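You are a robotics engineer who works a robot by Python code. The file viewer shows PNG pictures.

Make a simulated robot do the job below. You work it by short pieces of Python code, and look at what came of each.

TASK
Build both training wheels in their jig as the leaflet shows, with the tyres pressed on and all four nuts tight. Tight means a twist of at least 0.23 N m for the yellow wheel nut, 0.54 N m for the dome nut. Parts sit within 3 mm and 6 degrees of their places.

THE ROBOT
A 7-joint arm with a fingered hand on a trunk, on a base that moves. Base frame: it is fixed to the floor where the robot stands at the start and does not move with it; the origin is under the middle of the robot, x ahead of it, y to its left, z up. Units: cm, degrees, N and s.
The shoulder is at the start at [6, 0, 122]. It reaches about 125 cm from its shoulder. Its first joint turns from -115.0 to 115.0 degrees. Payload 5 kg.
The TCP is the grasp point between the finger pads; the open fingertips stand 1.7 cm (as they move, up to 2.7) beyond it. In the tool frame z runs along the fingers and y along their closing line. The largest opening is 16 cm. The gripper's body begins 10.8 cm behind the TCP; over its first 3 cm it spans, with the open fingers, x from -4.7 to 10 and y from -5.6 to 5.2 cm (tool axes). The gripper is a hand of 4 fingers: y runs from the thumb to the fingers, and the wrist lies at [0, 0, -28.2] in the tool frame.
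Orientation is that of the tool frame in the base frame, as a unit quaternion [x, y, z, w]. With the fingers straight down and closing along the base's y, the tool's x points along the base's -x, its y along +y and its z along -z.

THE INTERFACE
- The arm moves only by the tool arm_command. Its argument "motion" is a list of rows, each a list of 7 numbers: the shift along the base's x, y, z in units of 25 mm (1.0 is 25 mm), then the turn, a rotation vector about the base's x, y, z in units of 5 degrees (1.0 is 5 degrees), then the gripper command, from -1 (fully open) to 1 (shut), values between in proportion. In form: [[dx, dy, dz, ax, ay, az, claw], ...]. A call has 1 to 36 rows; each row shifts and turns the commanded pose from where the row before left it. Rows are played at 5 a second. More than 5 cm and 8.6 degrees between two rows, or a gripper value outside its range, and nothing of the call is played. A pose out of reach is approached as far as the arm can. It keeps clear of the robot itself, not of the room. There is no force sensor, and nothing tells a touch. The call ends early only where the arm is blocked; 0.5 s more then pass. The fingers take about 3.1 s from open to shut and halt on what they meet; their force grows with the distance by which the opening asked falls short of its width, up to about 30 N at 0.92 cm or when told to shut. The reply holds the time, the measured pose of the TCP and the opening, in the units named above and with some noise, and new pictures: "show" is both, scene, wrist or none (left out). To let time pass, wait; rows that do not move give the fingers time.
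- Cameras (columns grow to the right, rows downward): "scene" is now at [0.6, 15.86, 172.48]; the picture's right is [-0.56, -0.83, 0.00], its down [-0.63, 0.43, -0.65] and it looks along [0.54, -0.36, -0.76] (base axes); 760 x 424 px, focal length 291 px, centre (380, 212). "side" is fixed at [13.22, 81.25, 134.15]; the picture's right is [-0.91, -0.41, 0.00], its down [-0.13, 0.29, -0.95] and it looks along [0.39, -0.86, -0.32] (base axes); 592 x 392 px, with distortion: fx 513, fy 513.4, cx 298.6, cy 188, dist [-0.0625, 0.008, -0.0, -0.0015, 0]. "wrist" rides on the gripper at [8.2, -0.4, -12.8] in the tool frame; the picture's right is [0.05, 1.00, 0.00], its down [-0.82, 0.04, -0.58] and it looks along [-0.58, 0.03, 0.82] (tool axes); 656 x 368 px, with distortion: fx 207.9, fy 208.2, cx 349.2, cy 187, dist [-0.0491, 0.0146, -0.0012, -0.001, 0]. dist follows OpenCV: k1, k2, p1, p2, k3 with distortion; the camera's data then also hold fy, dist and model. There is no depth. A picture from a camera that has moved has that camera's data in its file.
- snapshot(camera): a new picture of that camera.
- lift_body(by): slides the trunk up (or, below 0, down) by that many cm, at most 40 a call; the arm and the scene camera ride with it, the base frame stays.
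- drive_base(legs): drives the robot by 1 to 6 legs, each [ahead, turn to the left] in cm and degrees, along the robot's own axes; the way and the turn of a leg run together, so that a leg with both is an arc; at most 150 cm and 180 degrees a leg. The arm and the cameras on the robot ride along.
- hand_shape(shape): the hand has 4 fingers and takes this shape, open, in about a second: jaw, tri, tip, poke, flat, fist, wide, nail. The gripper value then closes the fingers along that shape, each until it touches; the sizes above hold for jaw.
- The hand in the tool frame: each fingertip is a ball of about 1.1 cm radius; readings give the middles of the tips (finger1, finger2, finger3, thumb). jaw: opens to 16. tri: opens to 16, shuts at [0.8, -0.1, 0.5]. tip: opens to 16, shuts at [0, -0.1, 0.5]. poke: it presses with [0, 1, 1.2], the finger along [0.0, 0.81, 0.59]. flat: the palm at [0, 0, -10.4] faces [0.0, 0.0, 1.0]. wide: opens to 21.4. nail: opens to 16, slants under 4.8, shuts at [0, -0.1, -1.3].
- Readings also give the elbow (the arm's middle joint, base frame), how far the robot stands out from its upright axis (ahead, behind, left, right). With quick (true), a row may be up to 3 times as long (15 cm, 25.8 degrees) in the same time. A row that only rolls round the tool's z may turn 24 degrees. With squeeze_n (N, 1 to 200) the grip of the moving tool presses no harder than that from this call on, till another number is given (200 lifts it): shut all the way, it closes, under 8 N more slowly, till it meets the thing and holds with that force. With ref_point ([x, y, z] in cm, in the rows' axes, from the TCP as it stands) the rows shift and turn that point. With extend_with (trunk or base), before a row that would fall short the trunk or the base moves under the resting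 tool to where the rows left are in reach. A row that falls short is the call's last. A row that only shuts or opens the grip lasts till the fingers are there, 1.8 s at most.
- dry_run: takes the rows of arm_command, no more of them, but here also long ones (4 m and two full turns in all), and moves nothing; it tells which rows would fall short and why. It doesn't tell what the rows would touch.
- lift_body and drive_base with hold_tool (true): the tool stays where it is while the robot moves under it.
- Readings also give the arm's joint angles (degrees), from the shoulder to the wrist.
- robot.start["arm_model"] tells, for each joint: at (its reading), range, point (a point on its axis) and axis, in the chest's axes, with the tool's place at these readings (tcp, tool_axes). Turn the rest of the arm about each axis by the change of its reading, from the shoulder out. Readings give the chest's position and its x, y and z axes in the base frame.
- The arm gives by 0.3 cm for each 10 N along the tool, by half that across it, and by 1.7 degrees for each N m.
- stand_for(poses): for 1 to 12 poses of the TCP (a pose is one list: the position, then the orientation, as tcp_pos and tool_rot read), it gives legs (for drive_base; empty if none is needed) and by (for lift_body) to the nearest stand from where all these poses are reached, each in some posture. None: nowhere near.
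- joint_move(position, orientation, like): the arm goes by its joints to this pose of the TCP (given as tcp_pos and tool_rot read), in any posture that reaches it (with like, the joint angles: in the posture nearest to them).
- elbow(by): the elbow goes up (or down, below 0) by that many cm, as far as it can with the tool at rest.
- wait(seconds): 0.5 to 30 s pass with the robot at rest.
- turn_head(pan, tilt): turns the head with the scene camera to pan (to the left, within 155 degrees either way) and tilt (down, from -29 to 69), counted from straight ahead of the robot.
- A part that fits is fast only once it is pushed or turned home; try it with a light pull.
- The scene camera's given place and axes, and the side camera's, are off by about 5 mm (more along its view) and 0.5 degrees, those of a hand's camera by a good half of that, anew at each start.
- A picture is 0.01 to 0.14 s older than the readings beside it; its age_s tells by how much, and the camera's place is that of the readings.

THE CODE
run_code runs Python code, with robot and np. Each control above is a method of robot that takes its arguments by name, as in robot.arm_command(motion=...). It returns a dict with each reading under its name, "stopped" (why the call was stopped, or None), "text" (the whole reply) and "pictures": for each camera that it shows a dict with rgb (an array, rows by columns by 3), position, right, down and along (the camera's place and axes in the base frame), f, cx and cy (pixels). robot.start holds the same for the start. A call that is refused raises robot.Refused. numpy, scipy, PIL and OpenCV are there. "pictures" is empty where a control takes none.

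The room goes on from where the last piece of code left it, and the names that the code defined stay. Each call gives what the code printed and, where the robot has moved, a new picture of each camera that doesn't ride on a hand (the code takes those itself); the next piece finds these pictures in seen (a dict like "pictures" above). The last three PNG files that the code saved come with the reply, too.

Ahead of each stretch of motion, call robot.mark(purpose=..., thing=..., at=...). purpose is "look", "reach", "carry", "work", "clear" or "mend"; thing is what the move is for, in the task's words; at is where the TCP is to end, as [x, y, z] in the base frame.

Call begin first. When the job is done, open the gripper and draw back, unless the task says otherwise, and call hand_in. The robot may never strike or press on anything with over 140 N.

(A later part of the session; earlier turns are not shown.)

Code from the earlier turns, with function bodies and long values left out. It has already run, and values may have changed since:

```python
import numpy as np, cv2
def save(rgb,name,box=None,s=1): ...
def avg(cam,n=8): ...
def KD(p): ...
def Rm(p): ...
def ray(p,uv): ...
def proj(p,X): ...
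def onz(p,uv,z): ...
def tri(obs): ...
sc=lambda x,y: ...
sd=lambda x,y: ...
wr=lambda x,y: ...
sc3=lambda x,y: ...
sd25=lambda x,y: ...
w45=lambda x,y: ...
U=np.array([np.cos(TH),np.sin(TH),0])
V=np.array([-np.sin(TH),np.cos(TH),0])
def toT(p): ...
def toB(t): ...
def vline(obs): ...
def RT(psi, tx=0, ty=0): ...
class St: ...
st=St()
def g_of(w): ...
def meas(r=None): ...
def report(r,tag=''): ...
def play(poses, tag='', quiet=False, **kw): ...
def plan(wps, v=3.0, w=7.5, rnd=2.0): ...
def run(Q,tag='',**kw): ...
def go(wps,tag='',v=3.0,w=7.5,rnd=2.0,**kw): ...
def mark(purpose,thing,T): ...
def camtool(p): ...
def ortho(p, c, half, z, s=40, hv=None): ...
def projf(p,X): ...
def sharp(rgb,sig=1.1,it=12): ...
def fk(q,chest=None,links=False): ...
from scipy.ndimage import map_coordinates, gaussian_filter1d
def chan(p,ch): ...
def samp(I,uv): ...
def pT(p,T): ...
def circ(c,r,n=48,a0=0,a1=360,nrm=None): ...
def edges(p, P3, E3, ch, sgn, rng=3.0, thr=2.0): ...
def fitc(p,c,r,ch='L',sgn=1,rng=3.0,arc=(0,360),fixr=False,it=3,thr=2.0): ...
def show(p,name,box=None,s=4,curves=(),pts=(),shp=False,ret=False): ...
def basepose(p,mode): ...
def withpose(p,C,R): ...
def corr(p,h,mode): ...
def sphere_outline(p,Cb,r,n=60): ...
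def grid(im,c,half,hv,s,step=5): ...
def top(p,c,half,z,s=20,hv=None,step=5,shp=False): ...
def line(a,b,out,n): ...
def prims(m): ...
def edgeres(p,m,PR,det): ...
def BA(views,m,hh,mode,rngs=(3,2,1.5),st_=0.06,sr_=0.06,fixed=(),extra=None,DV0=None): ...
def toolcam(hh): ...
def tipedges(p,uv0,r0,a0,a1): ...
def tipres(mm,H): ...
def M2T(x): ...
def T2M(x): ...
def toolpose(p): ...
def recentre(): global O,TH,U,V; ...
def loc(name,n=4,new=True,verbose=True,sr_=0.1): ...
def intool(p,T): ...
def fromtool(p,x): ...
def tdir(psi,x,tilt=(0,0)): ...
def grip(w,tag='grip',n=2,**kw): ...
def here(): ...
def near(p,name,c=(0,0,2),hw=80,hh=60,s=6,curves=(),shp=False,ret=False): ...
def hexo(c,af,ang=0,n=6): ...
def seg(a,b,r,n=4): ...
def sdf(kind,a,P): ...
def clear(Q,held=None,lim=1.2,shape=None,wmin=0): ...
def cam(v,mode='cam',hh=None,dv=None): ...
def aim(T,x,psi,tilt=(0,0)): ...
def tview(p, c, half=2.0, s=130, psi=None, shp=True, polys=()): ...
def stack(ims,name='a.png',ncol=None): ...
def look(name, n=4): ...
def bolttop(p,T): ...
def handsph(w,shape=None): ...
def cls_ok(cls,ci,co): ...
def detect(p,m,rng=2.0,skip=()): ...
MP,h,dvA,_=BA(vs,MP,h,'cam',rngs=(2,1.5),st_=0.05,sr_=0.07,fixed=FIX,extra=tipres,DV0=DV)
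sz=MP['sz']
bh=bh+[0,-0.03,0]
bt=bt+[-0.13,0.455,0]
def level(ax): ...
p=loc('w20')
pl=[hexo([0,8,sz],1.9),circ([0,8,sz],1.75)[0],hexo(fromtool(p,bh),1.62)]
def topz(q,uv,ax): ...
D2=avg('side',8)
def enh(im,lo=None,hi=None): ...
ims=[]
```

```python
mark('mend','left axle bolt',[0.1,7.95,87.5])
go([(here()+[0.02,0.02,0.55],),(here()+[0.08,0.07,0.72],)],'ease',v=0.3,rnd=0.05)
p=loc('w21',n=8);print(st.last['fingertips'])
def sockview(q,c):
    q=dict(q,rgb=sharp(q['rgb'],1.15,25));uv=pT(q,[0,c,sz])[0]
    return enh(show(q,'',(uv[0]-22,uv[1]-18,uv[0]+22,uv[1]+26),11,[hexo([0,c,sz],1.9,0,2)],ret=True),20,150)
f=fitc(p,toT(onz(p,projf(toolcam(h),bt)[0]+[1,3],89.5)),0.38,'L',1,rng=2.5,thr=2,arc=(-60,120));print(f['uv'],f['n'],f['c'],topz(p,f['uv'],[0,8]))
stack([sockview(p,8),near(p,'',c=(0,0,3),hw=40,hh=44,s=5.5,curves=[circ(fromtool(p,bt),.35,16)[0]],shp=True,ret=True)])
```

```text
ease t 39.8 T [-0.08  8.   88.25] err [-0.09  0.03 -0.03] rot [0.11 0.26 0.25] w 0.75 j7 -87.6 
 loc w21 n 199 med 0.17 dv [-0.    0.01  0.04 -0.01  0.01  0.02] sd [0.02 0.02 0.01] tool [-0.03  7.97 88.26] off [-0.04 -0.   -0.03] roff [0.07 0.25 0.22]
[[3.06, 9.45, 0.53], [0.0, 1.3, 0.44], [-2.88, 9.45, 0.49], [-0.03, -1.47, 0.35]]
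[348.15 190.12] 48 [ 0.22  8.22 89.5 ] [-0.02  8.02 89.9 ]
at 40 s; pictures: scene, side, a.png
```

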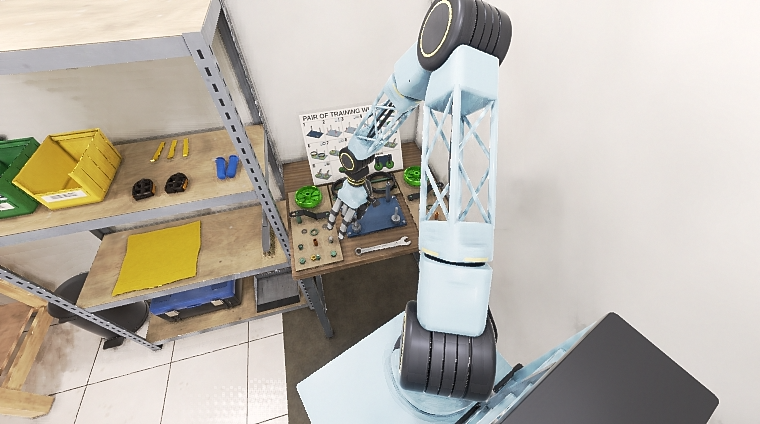

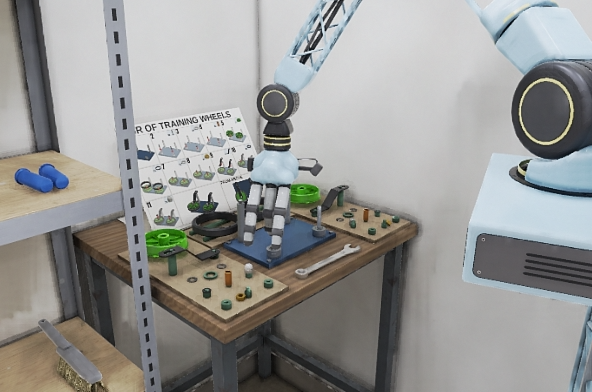

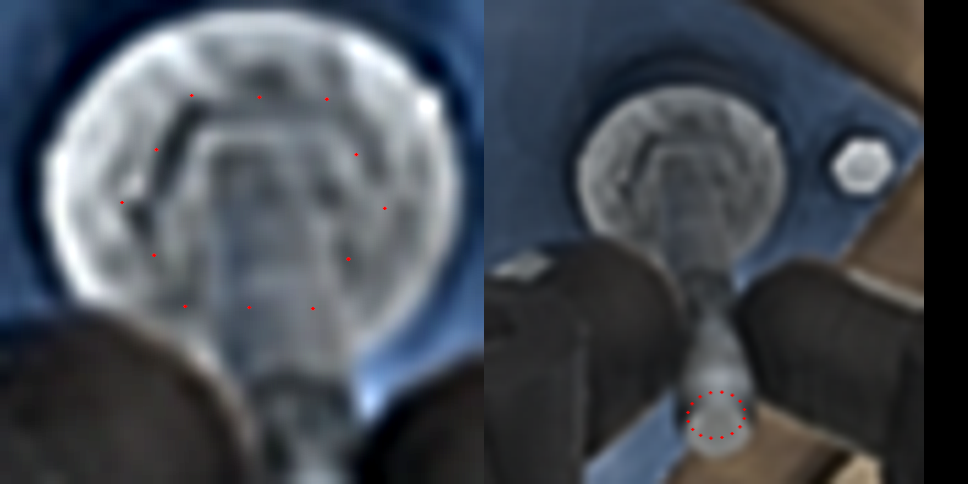

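```python
go([(here()+[0.2,0.02,0.0],)],'shift',v=0.2)
p=loc('w22',n=8)
f=fitc(p,toT(onz(p,projf(toolcam(h),bt)[0]+[0.5,2.5],89.5)),0.38,'L',1,rng=2.5,thr=2,arc=(-60,120));print(f['uv'],f['n'],f['c'],topz(p,f['uv'],[0,8]))
stack([sockview(p,8),sockview(loc('w18',new=False,verbose=False),8)])
```

```text
shift t 40.4 T [ 0.09  8.15 88.27] err [-0.12  0.16 -0.01] rot [0.11 0.26 0.25] w 0.75 j7 -87.6 
 loc w22 n 201 med 0.15 dv [-0.1   0.04  0.02  0.02 -0.    0.  ] sd [0.02 0.02 0.01] tool [ 0.14  8.09 88.32] off [-0.07  0.1   0.04] roff [0.09 0.23 0.23]
[348.14 190.23] 48 [ 0.44  8.38 89.5 ] [-0.01  8.01 90.24]
at 40 s; pictures: scene, side, a.png
```

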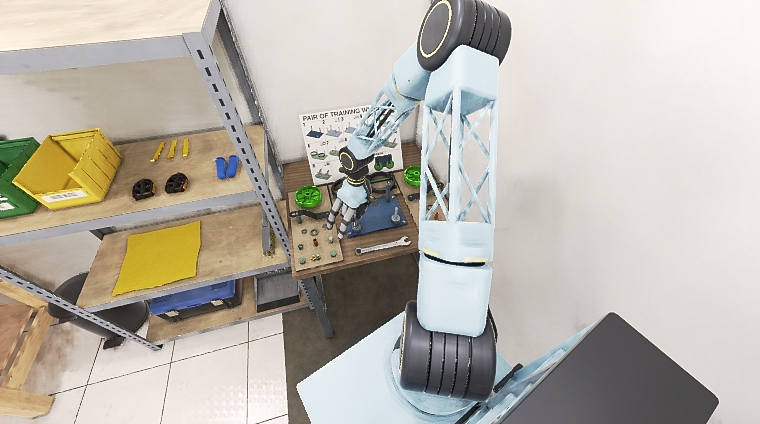

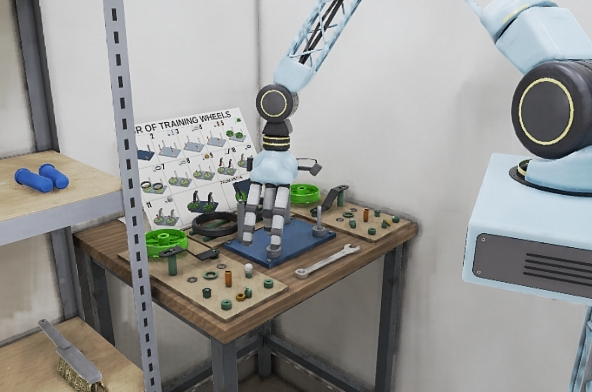

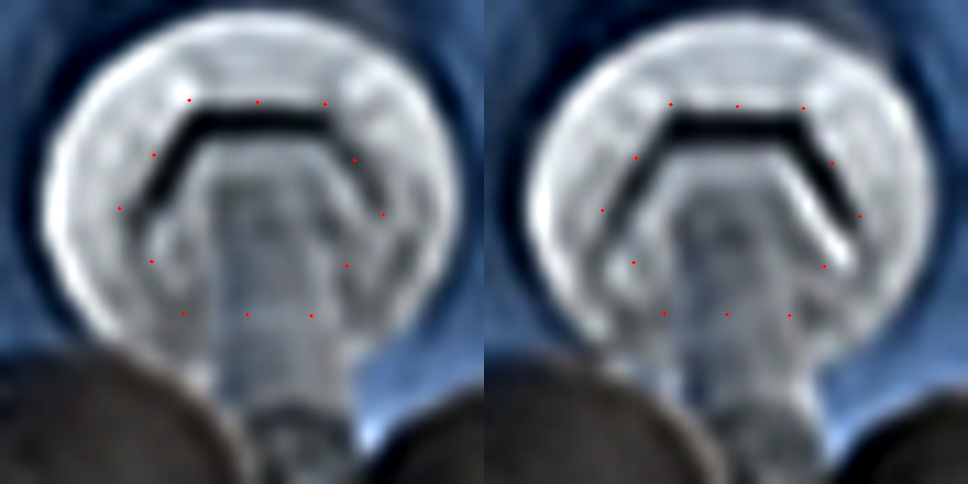

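```python
go([(here()+[-0.05,-0.02,-0.5],)],'insert',v=0.2)
p=loc('w23',n=8)
f=fitc(p,toT(onz(p,projf(toolcam(h),bt)[0]+[0.5,2.5],89.5)),0.38,'L',1,rng=2.5,thr=2,arc=(-60,120));print(f['uv'],f['n'],f['c'],topz(p,f['uv'],[0,8]))
stack([sockview(p,8)])
```

```text
insert t 41.5 T [ 0.1   8.15 88.07] err [-0.06  0.18  0.29] rot [0.11 0.26 0.25] w 0.76 j7 -87.5 
 loc w23 n 197 med 0.14 dv [ 0.02  0.02 -0.06  0.   -0.02 -0.04] sd [0.02 0.02 0.01] tool [ 0.16  8.03 88.02] off [-0.01  0.06  0.24] roff [0.09 0.22 0.22]
[347.79 190.62] 48 [ 0.31  8.17 89.5 ] [ 0.04  7.95 89.94]
at 42 s; pictures: scene, side, a.png
```

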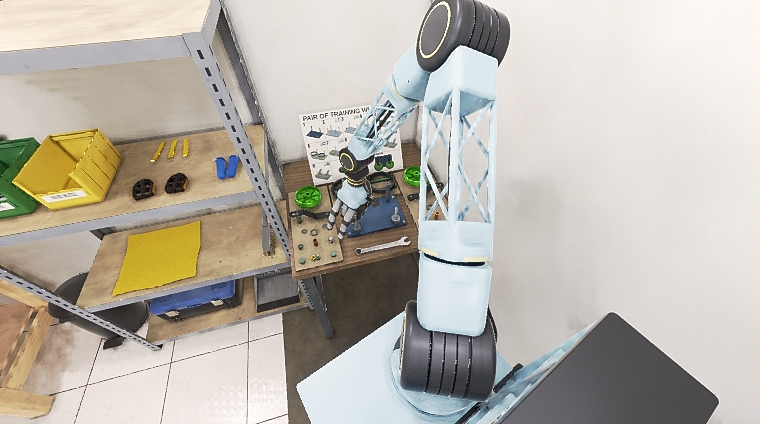

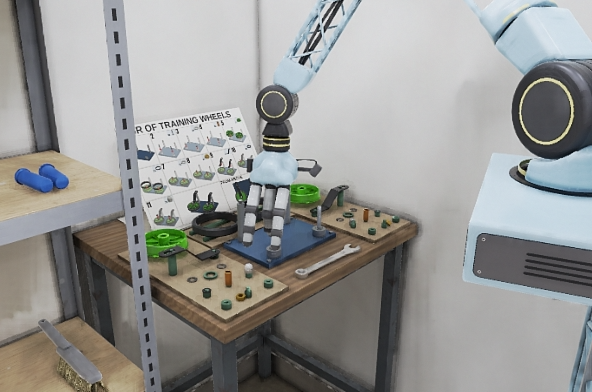

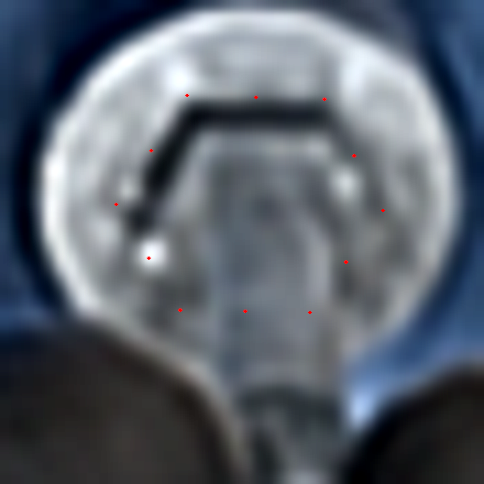

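```python
go([(here()+[0.0,-0.18,0.03],)],'slide',v=0.08)
p=loc('w24',n=8)
f=fitc(p,toT(onz(p,projf(toolcam(h),bt)[0]+[0.5,2.5],89.5)),0.38,'L',1,rng=2.5,thr=2,arc=(-60,120));print(f['uv'],f['n'],f['c'],topz(p,f['uv'],[0,8]))
stack([sockview(p,8)])
```

```text
slide t 42.3 T [ 0.04  7.91 87.93] err [-0.13  0.12  0.12] rot [0.16 0.16 0.24] w 0.79 j7 -87.6 
 loc w24 n 194 med 0.19 dv [-0.11  0.09 -0.01  0.03  0.03 -0.02] sd [0.02 0.02 0.01] tool [ 0.1   7.88 87.94] off [-0.07  0.09  0.13] roff [0.08 0.17 0.21]
[347.23 190.15] 44 [ 0.19  7.93 89.5 ] [ 0.11  7.86 89.63]
at 42 s; pictures: scene, side, a.png
```

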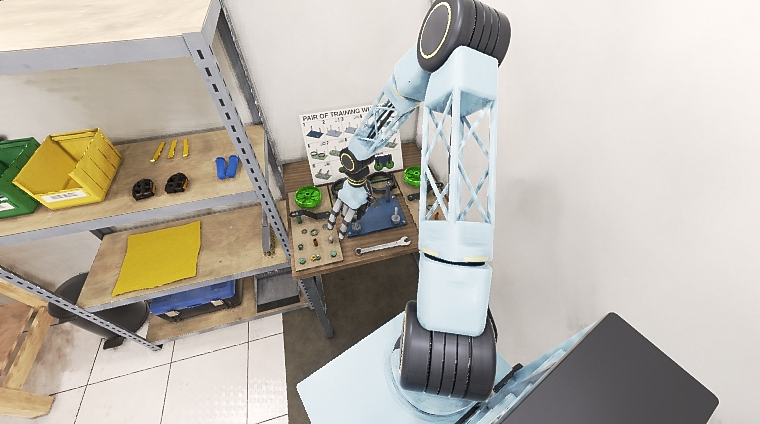

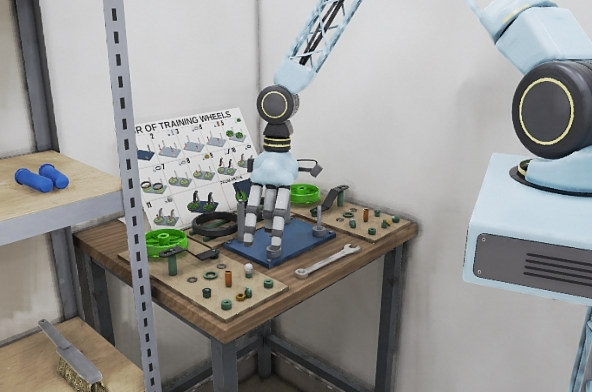

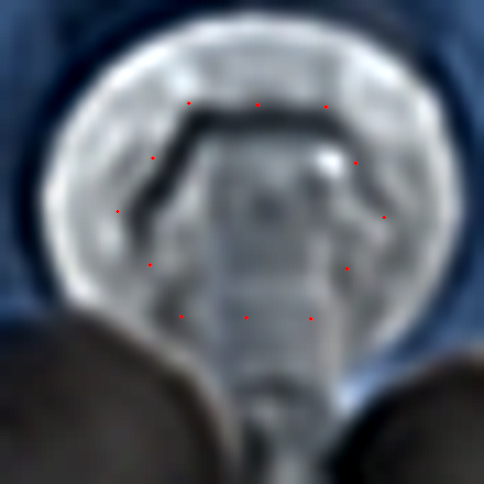

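```python
go([(here()+[-0.02,0.03,-0.3],)],'insert',v=0.15)
p=loc('w25',n=8)
f=fitc(p,toT(onz(p,projf(toolcam(h),bt)[0]+[0.5,2.5],89.5)),0.38,'L',1,rng=2.5,thr=2,arc=(-60,120));print(f['uv'],f['n'],f['c'],topz(p,f['uv'],[0,8]))
stack([sockview(p,8)])
```

```text
insert t 43.1 T [ 0.17  7.84 87.79] err [0.03 0.02 0.28] rot [0.16 0.16 0.24] w 0.81 j7 -87.6 
 loc w25 n 202 med 0.18 dv [-0.    0.05  0.03  0.04  0.03  0.01] sd [0.02 0.02 0.01] tool [ 0.18  7.83 87.88] off [0.04 0.01 0.36] roff [0.14 0.18 0.2 ]
[346.48 191.15] 48 [ 0.33  7.84 89.5 ] [ 0.21  7.75 89.69]
at 43 s; pictures: scene, side, a.png
```

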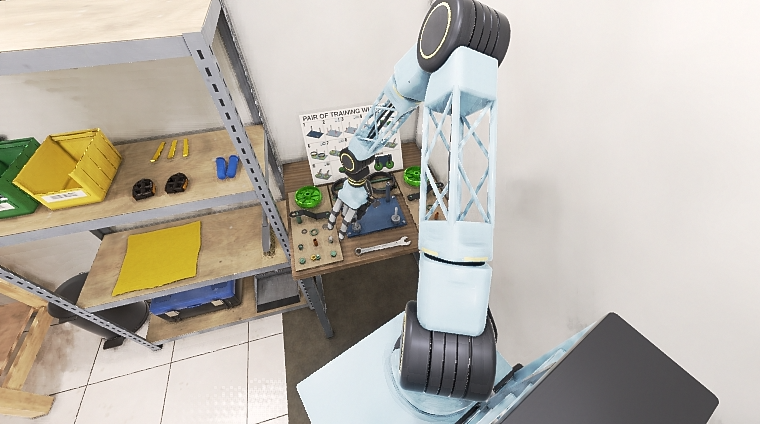

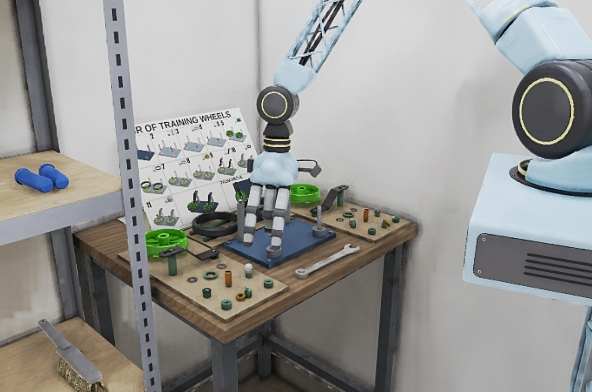

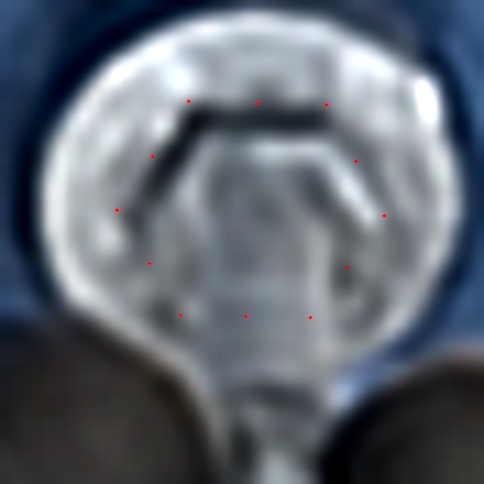

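```python
def gaps(q,c,psi):
    I=sharp(q['rgb'],1.15,25).mean(2);out=[]
    for da in(0,60,-60):
        a=np.radians(180+psi+da);n=np.array([np.cos(a),np.sin(a),0]);t=np.array([-n[1],n[0],0]);s=np.arange(0.3,1.35,.01)
        P=np.array([0,c,sz])+s[None,:,None]*n+np.linspace(-.25,.25,7)[:,None,None]*t
        pr=map_coordinates(I,pT(q,P.reshape(-1,3))[:,::-1].T,order=3).reshape(7,-1).mean(0);d=np.gradient(pr,s)
        k=np.argmin(np.where((s>0.6)&(s<1.0),pr,1e9));out.append((s[k+np.argmax(d[k:k+30])],s[max(k-35,0)+np.argmin(d[max(k-35,0):k+1])],pr[k]))
    return np.array(out)
for v,c,ps in(('w8',-8,-30),('w9b',-8,-30),('w10',-8,-30),('w18',8,30),('w19',8,30),('w21',8,30),('w22',8,30),('w23',8,30),('w24',8,30),('w25',8,30)):
    q=loc(v,new=False,verbose=False);G=gaps(q,c,ps);e=G[:,1]
    print(v,'pocket',G[:,0],'head',e,'dark',G[:,2].round(),'| half AF %.2f away %.2f lat %.2f'%(e[1]+e[2]-e[0],e[1]+e[2]-2*e[0],(e[2]-e[1])/1.732),'tool',toT(q['P']))
```

```text
w8 pocket [0.95 1.02 0.99] head [0.64 0.79 0.76] dark [47. 68. 67.] | half AF 0.91 away 0.27 lat -0.02 tool [ 0.12 -7.89 88.75]
w9b pocket [0.95 1.17 0.9 ] head [0.72 0.87 0.63] dark [43. 74. 32.] | half AF 0.78 away 0.06 lat -0.14 tool [ 0.22 -7.96 87.74]
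w10 pocket [0.97 1.16 0.92] head [0.73 0.83 0.69] dark [56. 76. 46.] | half AF 0.79 away 0.06 lat -0.08 tool [ 0.18 -7.83 87.98]
w18 pocket [0.91 0.95 0.95] head [0.59 0.71 0.68] dark [25. 41. 25.] | half AF 0.80 away 0.21 lat -0.02 tool [ 0.08  7.94 88.77]
w19 pocket [1.21 1.11 1.02] head [0.85 0.85 0.82] dark [61. 58. 59.] | half AF 0.82 away -0.03 lat -0.02 tool [-0.07  7.86 88.27]
w21 pocket [1.24 0.93 0.73] head [0.71 0.71 0.5 ] dark [68. 46. 67.] | half AF 0.50 away -0.21 lat -0.12 tool [-0.03  7.97 88.26]
w22 pocket [0.93 0.9  1.06] head [0.64 0.64 0.82] dark [24. 26. 56.] | half AF 0.82 away 0.18 lat 0.10 tool [ 0.14  8.09 88.32]
w23 pocket [0.93 0.92 1.07] head [0.66 0.67 0.85] dark [36. 31. 69.] | half AF 0.86 away 0.20 lat 0.10 tool [ 0.16  8.03 88.02]
w24 pocket [0.94 0.9  1.08] head [0.69 0.66 0.86] dark [42. 35. 67.] | half AF 0.83 away 0.14 lat 0.12 tool [ 0.1   7.88 87.94]
w25 pocket [0.92 0.92 1.12] head [0.65 0.67 0.88] dark [41. 37. 74.] | half AF 0.90 away 0.25 lat 0.12 tool [ 0.18  7.83 87.88]
at 43 s; pictures: none, as the robot has not moved
```

```python
def headm(p,c,ps):
    G=gaps(p,c,ps);e=G[:,1];print('pocket',G[:,0],'head',e,'dark',G[:,2].round(),'| away(front) %.2f away %.2f lat %.2f'%(0.81-e[0],e[1]+e[2]-2*e[0],(e[2]-e[1])/1.732))
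    f=fitc(p,toT(onz(p,projf(toolcam(h),bt)[0]+[0,2.5],89.5)),0.38,'L',1,rng=2.5,thr=2,arc=(-60,120));print(f['uv'],f['n'],f['c'],topz(p,f['uv'],[0,8]))
go([(here()+[0,0,0.55],),(here()+[-0.06,0,0.62],)],'ease',v=0.3,rnd=0.05)
p=loc('w26',n=8);headm(p,8,30);stack([sockview(p,8)])
```

```text
ease t 43.9 T [ 0.04  8.05 87.96] err [-0.04  0.23 -0.17] rot [0.11 0.27 0.13] w 0.69 j7 -87.6 
 loc w26 n 199 med 0.18 dv [-0.03 -0.03  0.08  0.    0.01 -0.03] sd [0.02 0.02 0.01] tool [ 0.13  7.94 88.06] off [ 0.04  0.12 -0.08] roff [0.1  0.26 0.22]
pocket [0.93 0.95 1.01] head [0.68 0.71 0.79] dark [42. 43. 51.] | away(front) 0.13 away 0.14 lat 0.05
[347.7  190.17] 48 [ 0.27  8.07 89.5 ] [ 0.08  7.91 89.83]
at 44 s; pictures: scene, side, a.png
```

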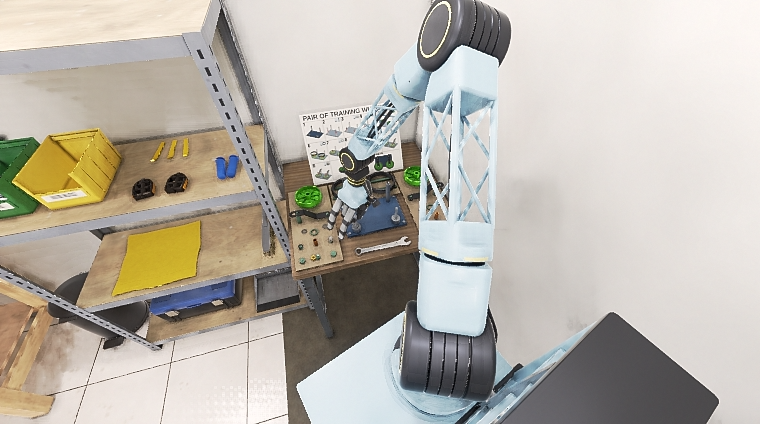

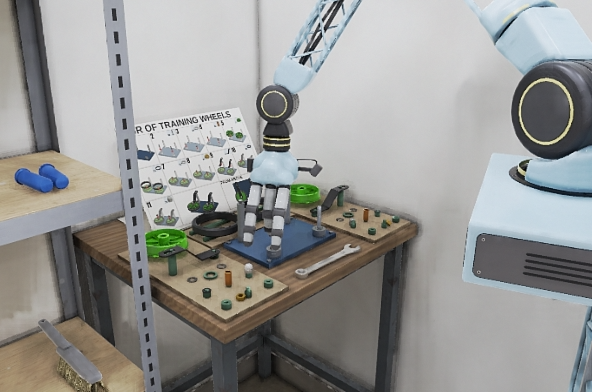

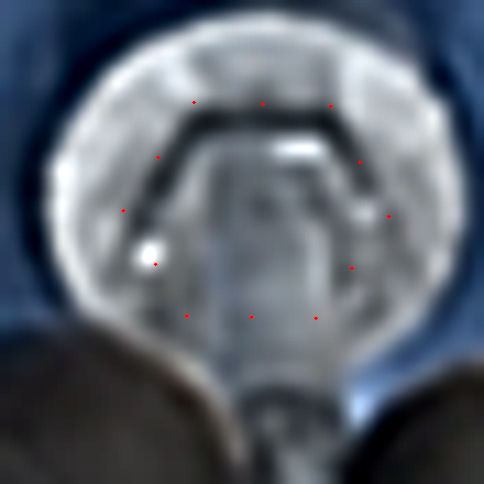

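```python
go([(here()+[-0.09,-0.06,-0.05],)],'shift',v=0.2)
p=loc('w27',n=8);headm(p,8,30);stack([sockview(p,8)])
```

```text
shift t 44.4 T [-0.02  7.82 88.05] err [-0.01  0.06 -0.03] rot [0.16 0.16 0.24] w 0.69 j7 -87.7 
 loc w27 n 197 med 0.18 dv [ 0.   -0.01 -0.01 -0.01 -0.02  0.02] sd [0.02 0.02 0.01] tool [-0.01  7.78 88.04] off [-0.    0.02 -0.04] roff [0.11 0.23 0.21]
pocket [0.92 0.99 1.03] head [0.66 0.76 0.8 ] dark [50. 52. 59.] | away(front) 0.15 away 0.24 lat 0.02
[347.67 189.07] 48 [ 0.05  7.85 89.5 ] [ 0.1   7.88 89.43]
at 44 s; pictures: scene, side, a.png
```

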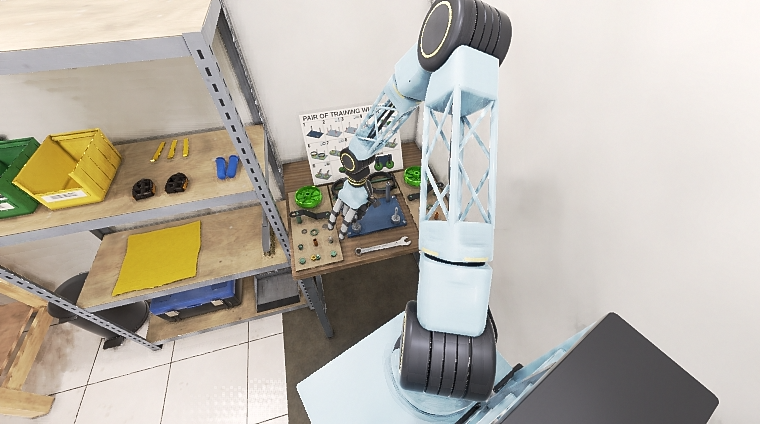

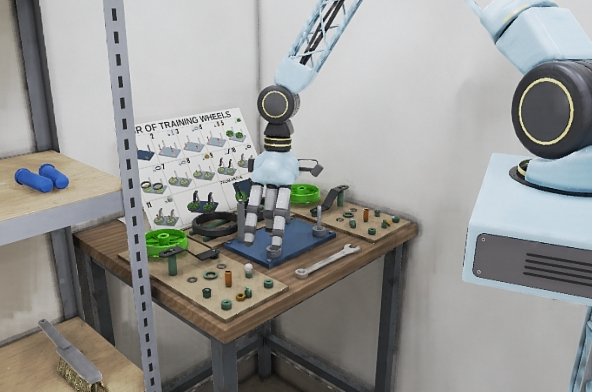

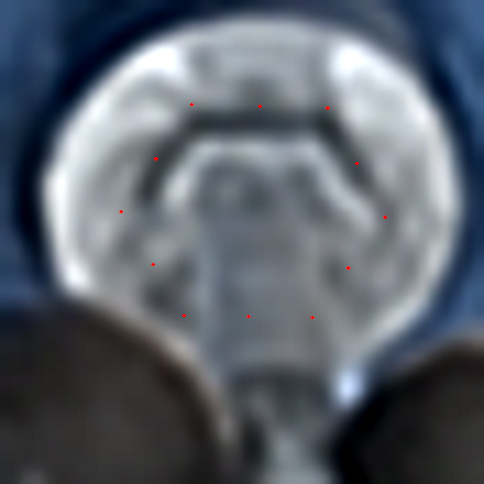

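```python
# bolt ends in the hand, from the contact picture
hd=np.array([0.12,8.07,sz]);C=toT(p['position']);tp=np.array([0.05,7.85,89.5]);tp=C+(tp-C)*(sz+6.6-C[2])/(tp[2]-C[2])
bb=intool(p,hd);bt=intool(p,tp);tl=level(bb-bt);print(bb,bt,tl)
st.off=np.array([0.0,0.05,-0.05])
t=aim([0,8,sz+0.22],bb,30,tl);print(t,here())
go([(here()+[0,0,0.35],),(t+[0,0,0.15],30,None,tl),(t,)],'ease',v=0.3,rnd=0.05)
p=loc('w28',n=8);headm(p,8,30);print('model bottom',fromtool(p,bb),'top',fromtool(p,bt),projf(toolcam(h),bt));stack([sockview(p,8)])
```

```text
[-0.15 -0.24  4.92] [ 0.05  0.15 -1.67] (np.float64(-3.339971428261105), np.float64(1.7147577574588884))
[ 0.02  7.9  88.32] [-0.01  7.76 88.08]
ease t 45.5 T [-0.11  7.83 88.44] err [-0.13 -0.07  0.12] rot [ 0.25 -0.12  0.11] w 0.68 j7 -86.1 
 loc w28 n 208 med 0.12 dv [-0.05  0.01  0.06  0.01  0.06 -0.02] sd [0.02 0.02 0.01] tool [-0.02  7.91 88.38] off [-0.04  0.01  0.06] roff [ 0.18 -0.18  0.11]
pocket [1.14 1.19 0.73] head [0.91 0.96 0.46] dark [68. 66. 65.] | away(front) -0.10 away -0.40 lat -0.29
[347.66 189.66] 48 [ 0.3   8.21 89.5 ] [ 0.01  7.99 90.03]
model bottom [-0.03  7.97 83.45] top [-0.05  7.95 90.06] [[347.75 189.05]]
at 45 s; pictures: scene, side, a.png
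```

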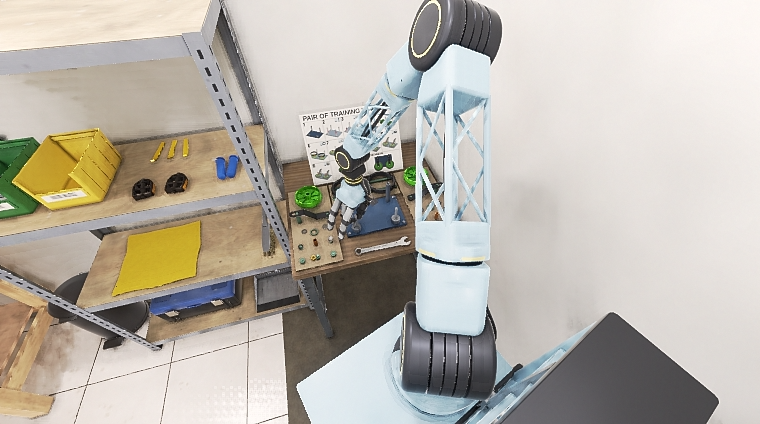

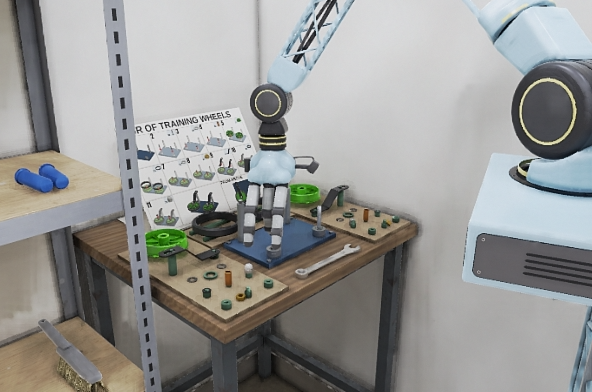

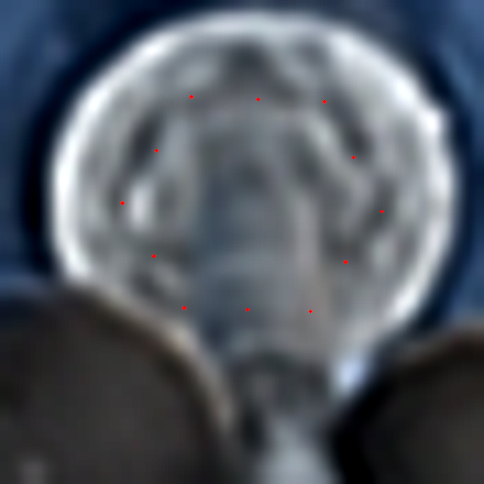

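```python
go([(here()+[0.29,0.17,0.0],)],'shift',v=0.2)
p=loc('w29',n=8);headm(p,8,30);stack([sockview(p,8),sockview(loc('w18',new=False,verbose=False),8),sockview(loc('w10',new=False,verbose=False),-8)])
```

```text
shift t 46.1 T [ 0.31  8.2  88.34] err [-0.01  0.13  0.02] rot [ 0.03 -0.21  0.  ] w 0.68 j7 -86.1 
 loc w29 n 206 med 0.12 dv [-0.01  0.1   0.06 -0.06  0.05  0.1 ] sd [0.02 0.02 0.01] tool [ 0.36  8.19 88.35] off [0.05 0.12 0.03] roff [ 0.19 -0.22  0.13]
pocket [0.92 0.94 0.96] head [0.58 0.7  0.7 ] dark [35. 36. 25.] | away(front) 0.23 away 0.24 lat 0.00
[347.64 189.7 ] 48 [ 0.67  8.49 89.5 ] [ 0.02  7.97 90.69]
at 46 s; pictures: scene, side, a.png
```

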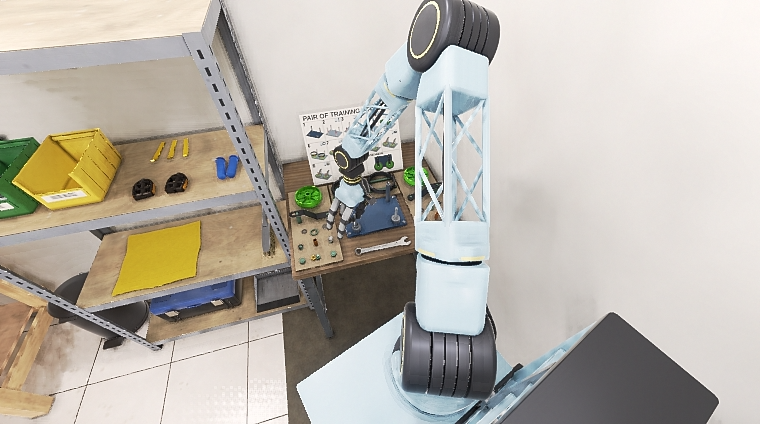

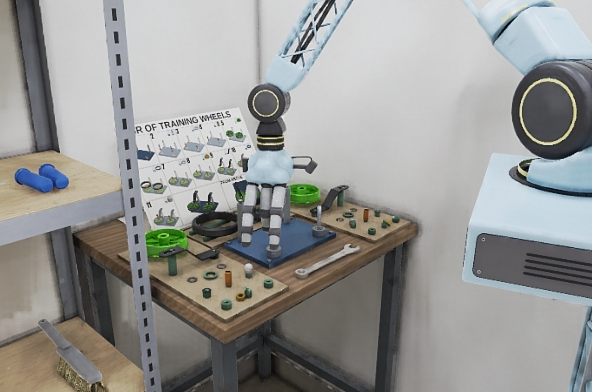

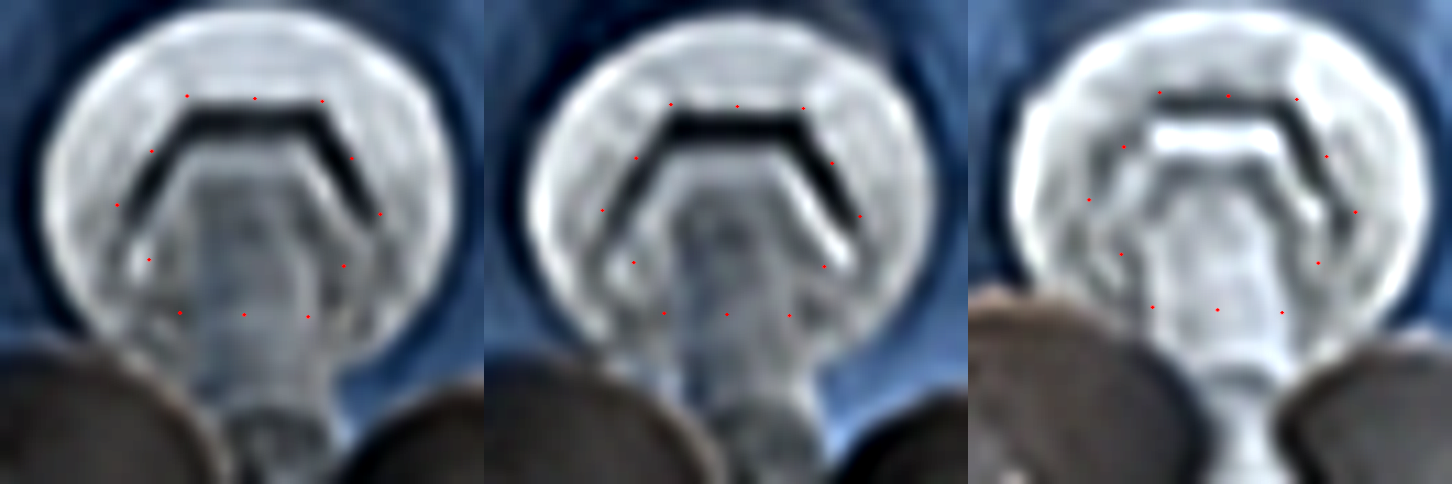

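```python
go([(here()+[-0.02,0.03,-0.22],)],'lower',v=0.15)
p=loc('w30',n=8);headm(p,8,30);a=sockview(p,8);stack([a])
```

```text
lower t 46.9 T [ 0.37  8.24 88.06] err [ 0.08  0.13 -0.04] rot [ 0.09 -0.06  0.  ] w 0.69 j7 -86.0 
 loc w30 n 201 med 0.18 dv [-0.01  0.04 -0.06 -0.06 -0.03 -0.09] sd [0.02 0.02 0.01] tool [ 0.38  8.2  88.07] off [ 0.09  0.1  -0.03] roff [ 0.17 -0.2   0.13]
pocket [0.92 0.94 0.96] head [0.66 0.69 0.7 ] dark [37. 36. 25.] | away(front) 0.15 away 0.07 lat 0.01
[347.69 189.76] 48 [ 0.54  8.38 89.5 ] [ 0.02  7.97 90.44]
at 47 s; pictures: scene, side, a.png
```

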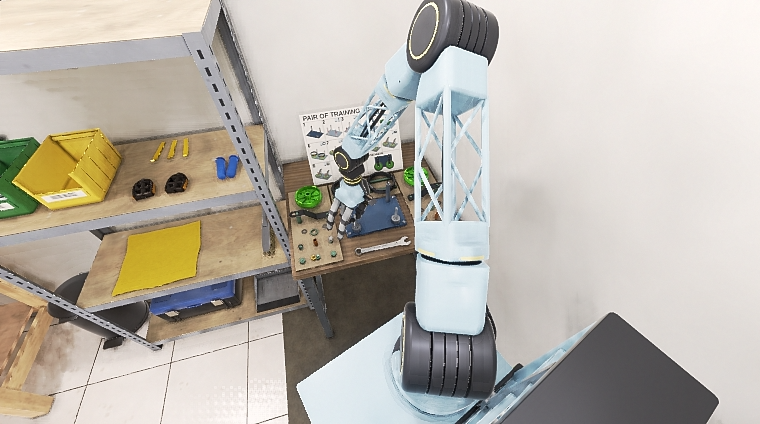

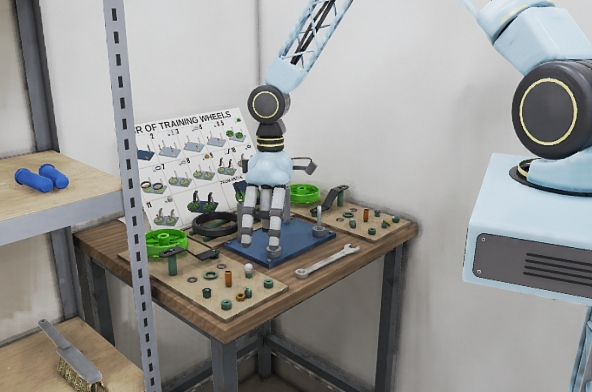

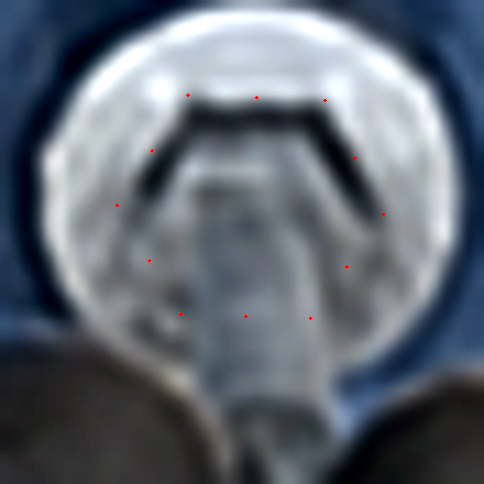

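```python
go([(here()+[-0.05,-0.03,-0.1],),(here()+[-0.08,-0.05,-0.35],)],'lower',v=0.12,rnd=0.02)
p=loc('w31',n=8);headm(p,8,30);a=sockview(p,8);stack([a])
```

```text
lower t 48.1 T [ 0.18  8.16 88.07] err [-0.03  0.11  0.32] rot [ 0.13 -0.42 -0.  ] w 0.69 j7 -85.9 
 loc w31 n 203 med 0.18 dv [ 0.01  0.    0.07 -0.03  0.04 -0.04] sd [0.02 0.02 0.01] tool [ 0.16  8.07 87.95] off [-0.05  0.01  0.2 ] roff [ 0.2  -0.29  0.14]
pocket [0.9  0.94 0.96] head [0.63 0.7  0.72] dark [38. 43. 27.] | away(front) 0.18 away 0.16 lat 0.01
[348.34 189.32] 48 [ 0.2   8.21 89.5 ] [-0.02  8.03 89.92]
at 48 s; pictures: scene, side, a.png
```

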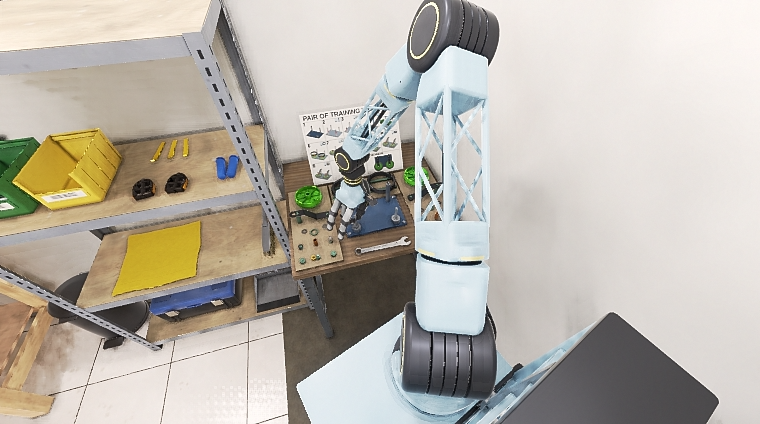

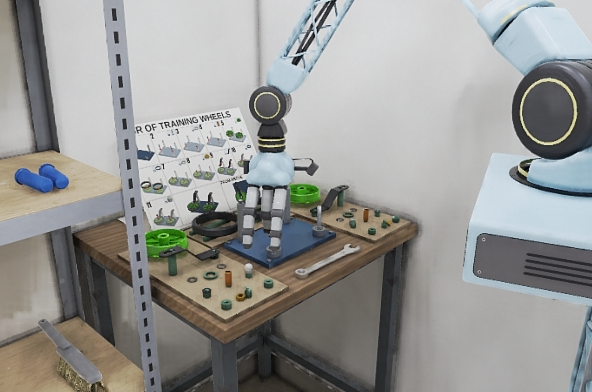

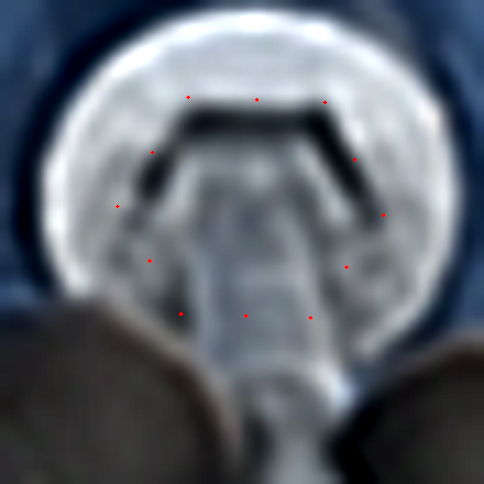

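```python
go([(here()+[0.0,0.0,0.5],)],'ease',v=0.25)
p=loc('w32',n=8);headm(p,8,30);a=sockview(p,8);stack([a])
```

```text
ease t 48.8 T [ 0.08  8.3  88.19] err [-0.14  0.24 -0.06] rot [ 0.13 -0.42 -0.  ] w 0.67 j7 -86.0 
 loc w32 n 207 med 0.18 dv [ 0.05 -0.04 -0.01  0.04 -0.03  0.06] sd [0.02 0.02 0.01] tool [ 0.23  8.22 88.21] off [ 0.02  0.17 -0.04] roff [ 0.17 -0.17  0.12]
pocket [0.91 0.94 1.03] head [0.65 0.69 0.82] dark [29. 31. 53.] | away(front) 0.16 away 0.21 lat 0.08
[347.83 189.61] 48 [ 0.45  8.46 89.5 ] [-0.05  8.06 90.42]
at 49 s; pictures: scene, side, a.png
```

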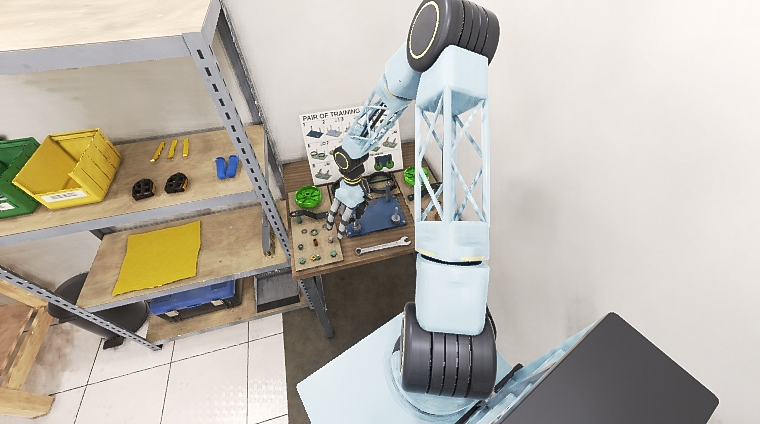

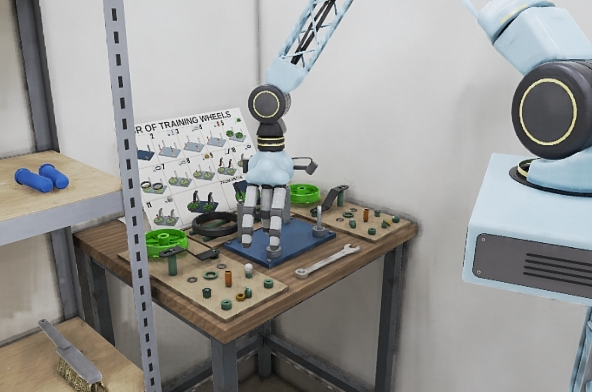

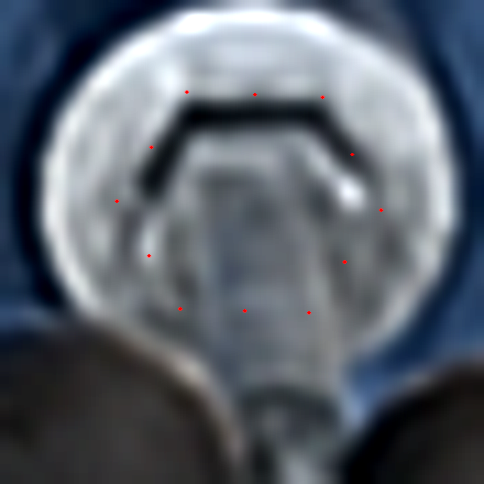

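```python
go([(here()+[-0.04,-0.06,-0.04],)],'trim',v=0.2)
p=loc('w33',n=8);headm(p,8,30);a=sockview(p,8);stack([a])
```

```text
trim t 49.3 T [ 0.15  8.07 88.39] err [-0.02  0.08  0.18] rot [ 0.13 -0.42 -0.  ] w 0.67 j7 -86.1 
 loc w33 n 208 med 0.12 dv [ 0.01  0.11 -0.08 -0.02  0.05  0.  ] sd [0.02 0.02 0.01] tool [ 0.22  8.11 88.29] off [0.05 0.11 0.08] roff [ 0.21 -0.25  0.12]
pocket [0.94 0.98 0.99] head [0.69 0.75 0.76] dark [38. 55. 40.] | away(front) 0.12 away 0.13 lat 0.01
[347.7  189.64] 48 [ 0.49  8.38 89.5 ] [ 0.    7.99 90.39]
at 49 s; pictures: scene, side, a.png
```

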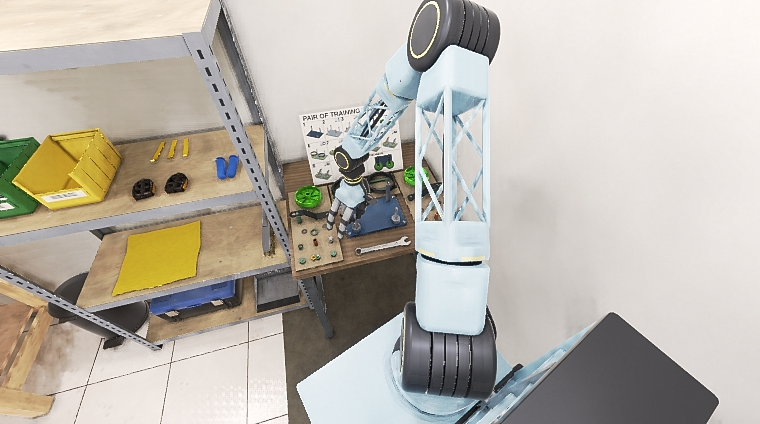

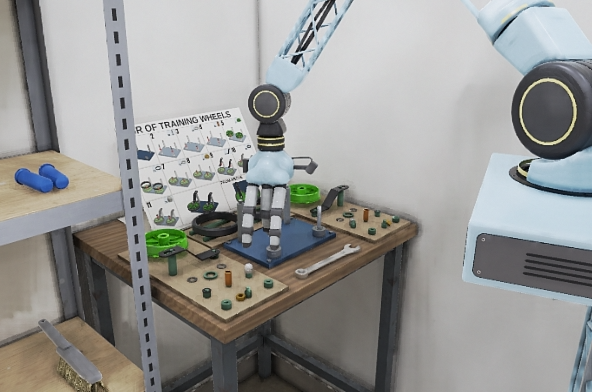

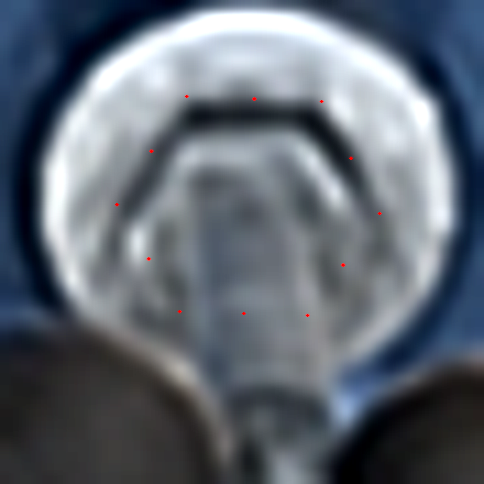

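```python
go([(here()+[0,0,-0.5],)],'lower',v=0.15)
p=loc('w34',n=8);headm(p,8,30);a=sockview(p,8);stack([a])
```

```text
lower t 50.6 T [ 0.06  8.14 87.92] err [-0.11  0.15  0.21] rot [ 0.13 -0.42 -0.  ] w 0.68 j7 -85.9 
 loc w34 n 205 med 0.13 dv [-0.15  0.02  0.08 -0.03 -0.01  0.12] sd [0.02 0.02 0.01] tool [ 0.15  8.1  87.91] off [-0.02  0.11  0.2 ] roff [ 0.19 -0.23  0.11]
pocket [0.95 0.98 1.01] head [0.68 0.76 0.8 ] dark [56. 53. 57.] | away(front) 0.13 away 0.20 lat 0.02
[348.49 189.96] 48 [ 0.21  8.26 89.5 ] [-0.05  8.06 89.97]
at 51 s; pictures: scene, side, a.png
```

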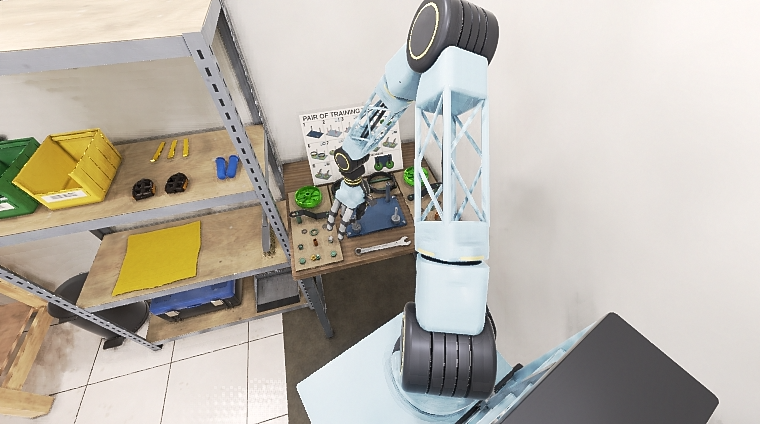

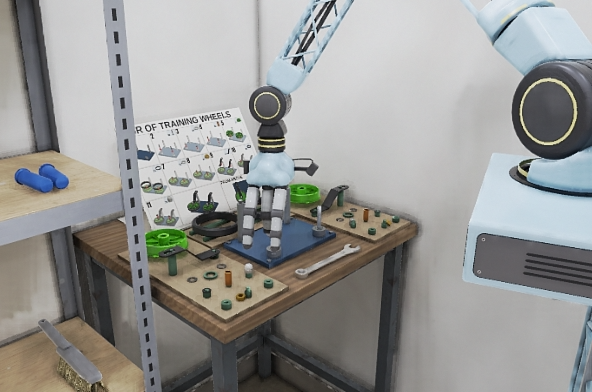

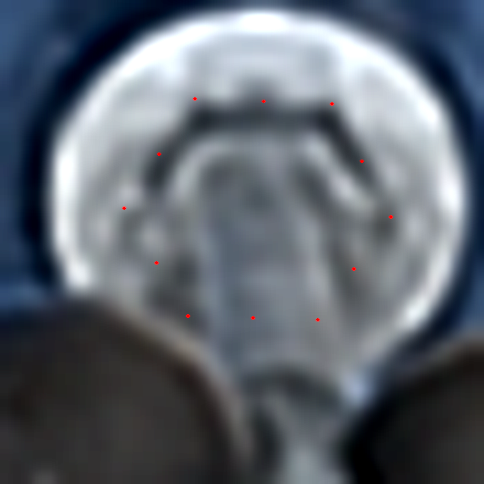

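```python
ims=[]
for v,c,z in(('w33',8,sz+0.24),('w29',8,sz+0.3),('w34',8,sz),('w33',8,sz+0.88),('w29',8,sz+0.94),('w13',-8,sz)):
    q=loc(v,new=False,verbose=False);q=dict(q,rgb=sharp(q['rgb'],1.15,25));ims.append(enh(tview(q,[0,c,z],1.6,150,shp=False,polys=[hexo([0,c,z],1.7,0,4)]),20,150 if c>0 else 240))
stack(ims,ncol=3)
D2=avg('side',8);S2=avg('scene',8)
stack([show(D2,'',(255,215,295,270),12,ret=True),show(S2,'',(335,195,375,240),14,ret=True)],'b.png')
```

```text
at 51 s; pictures: a.png, b.png
```

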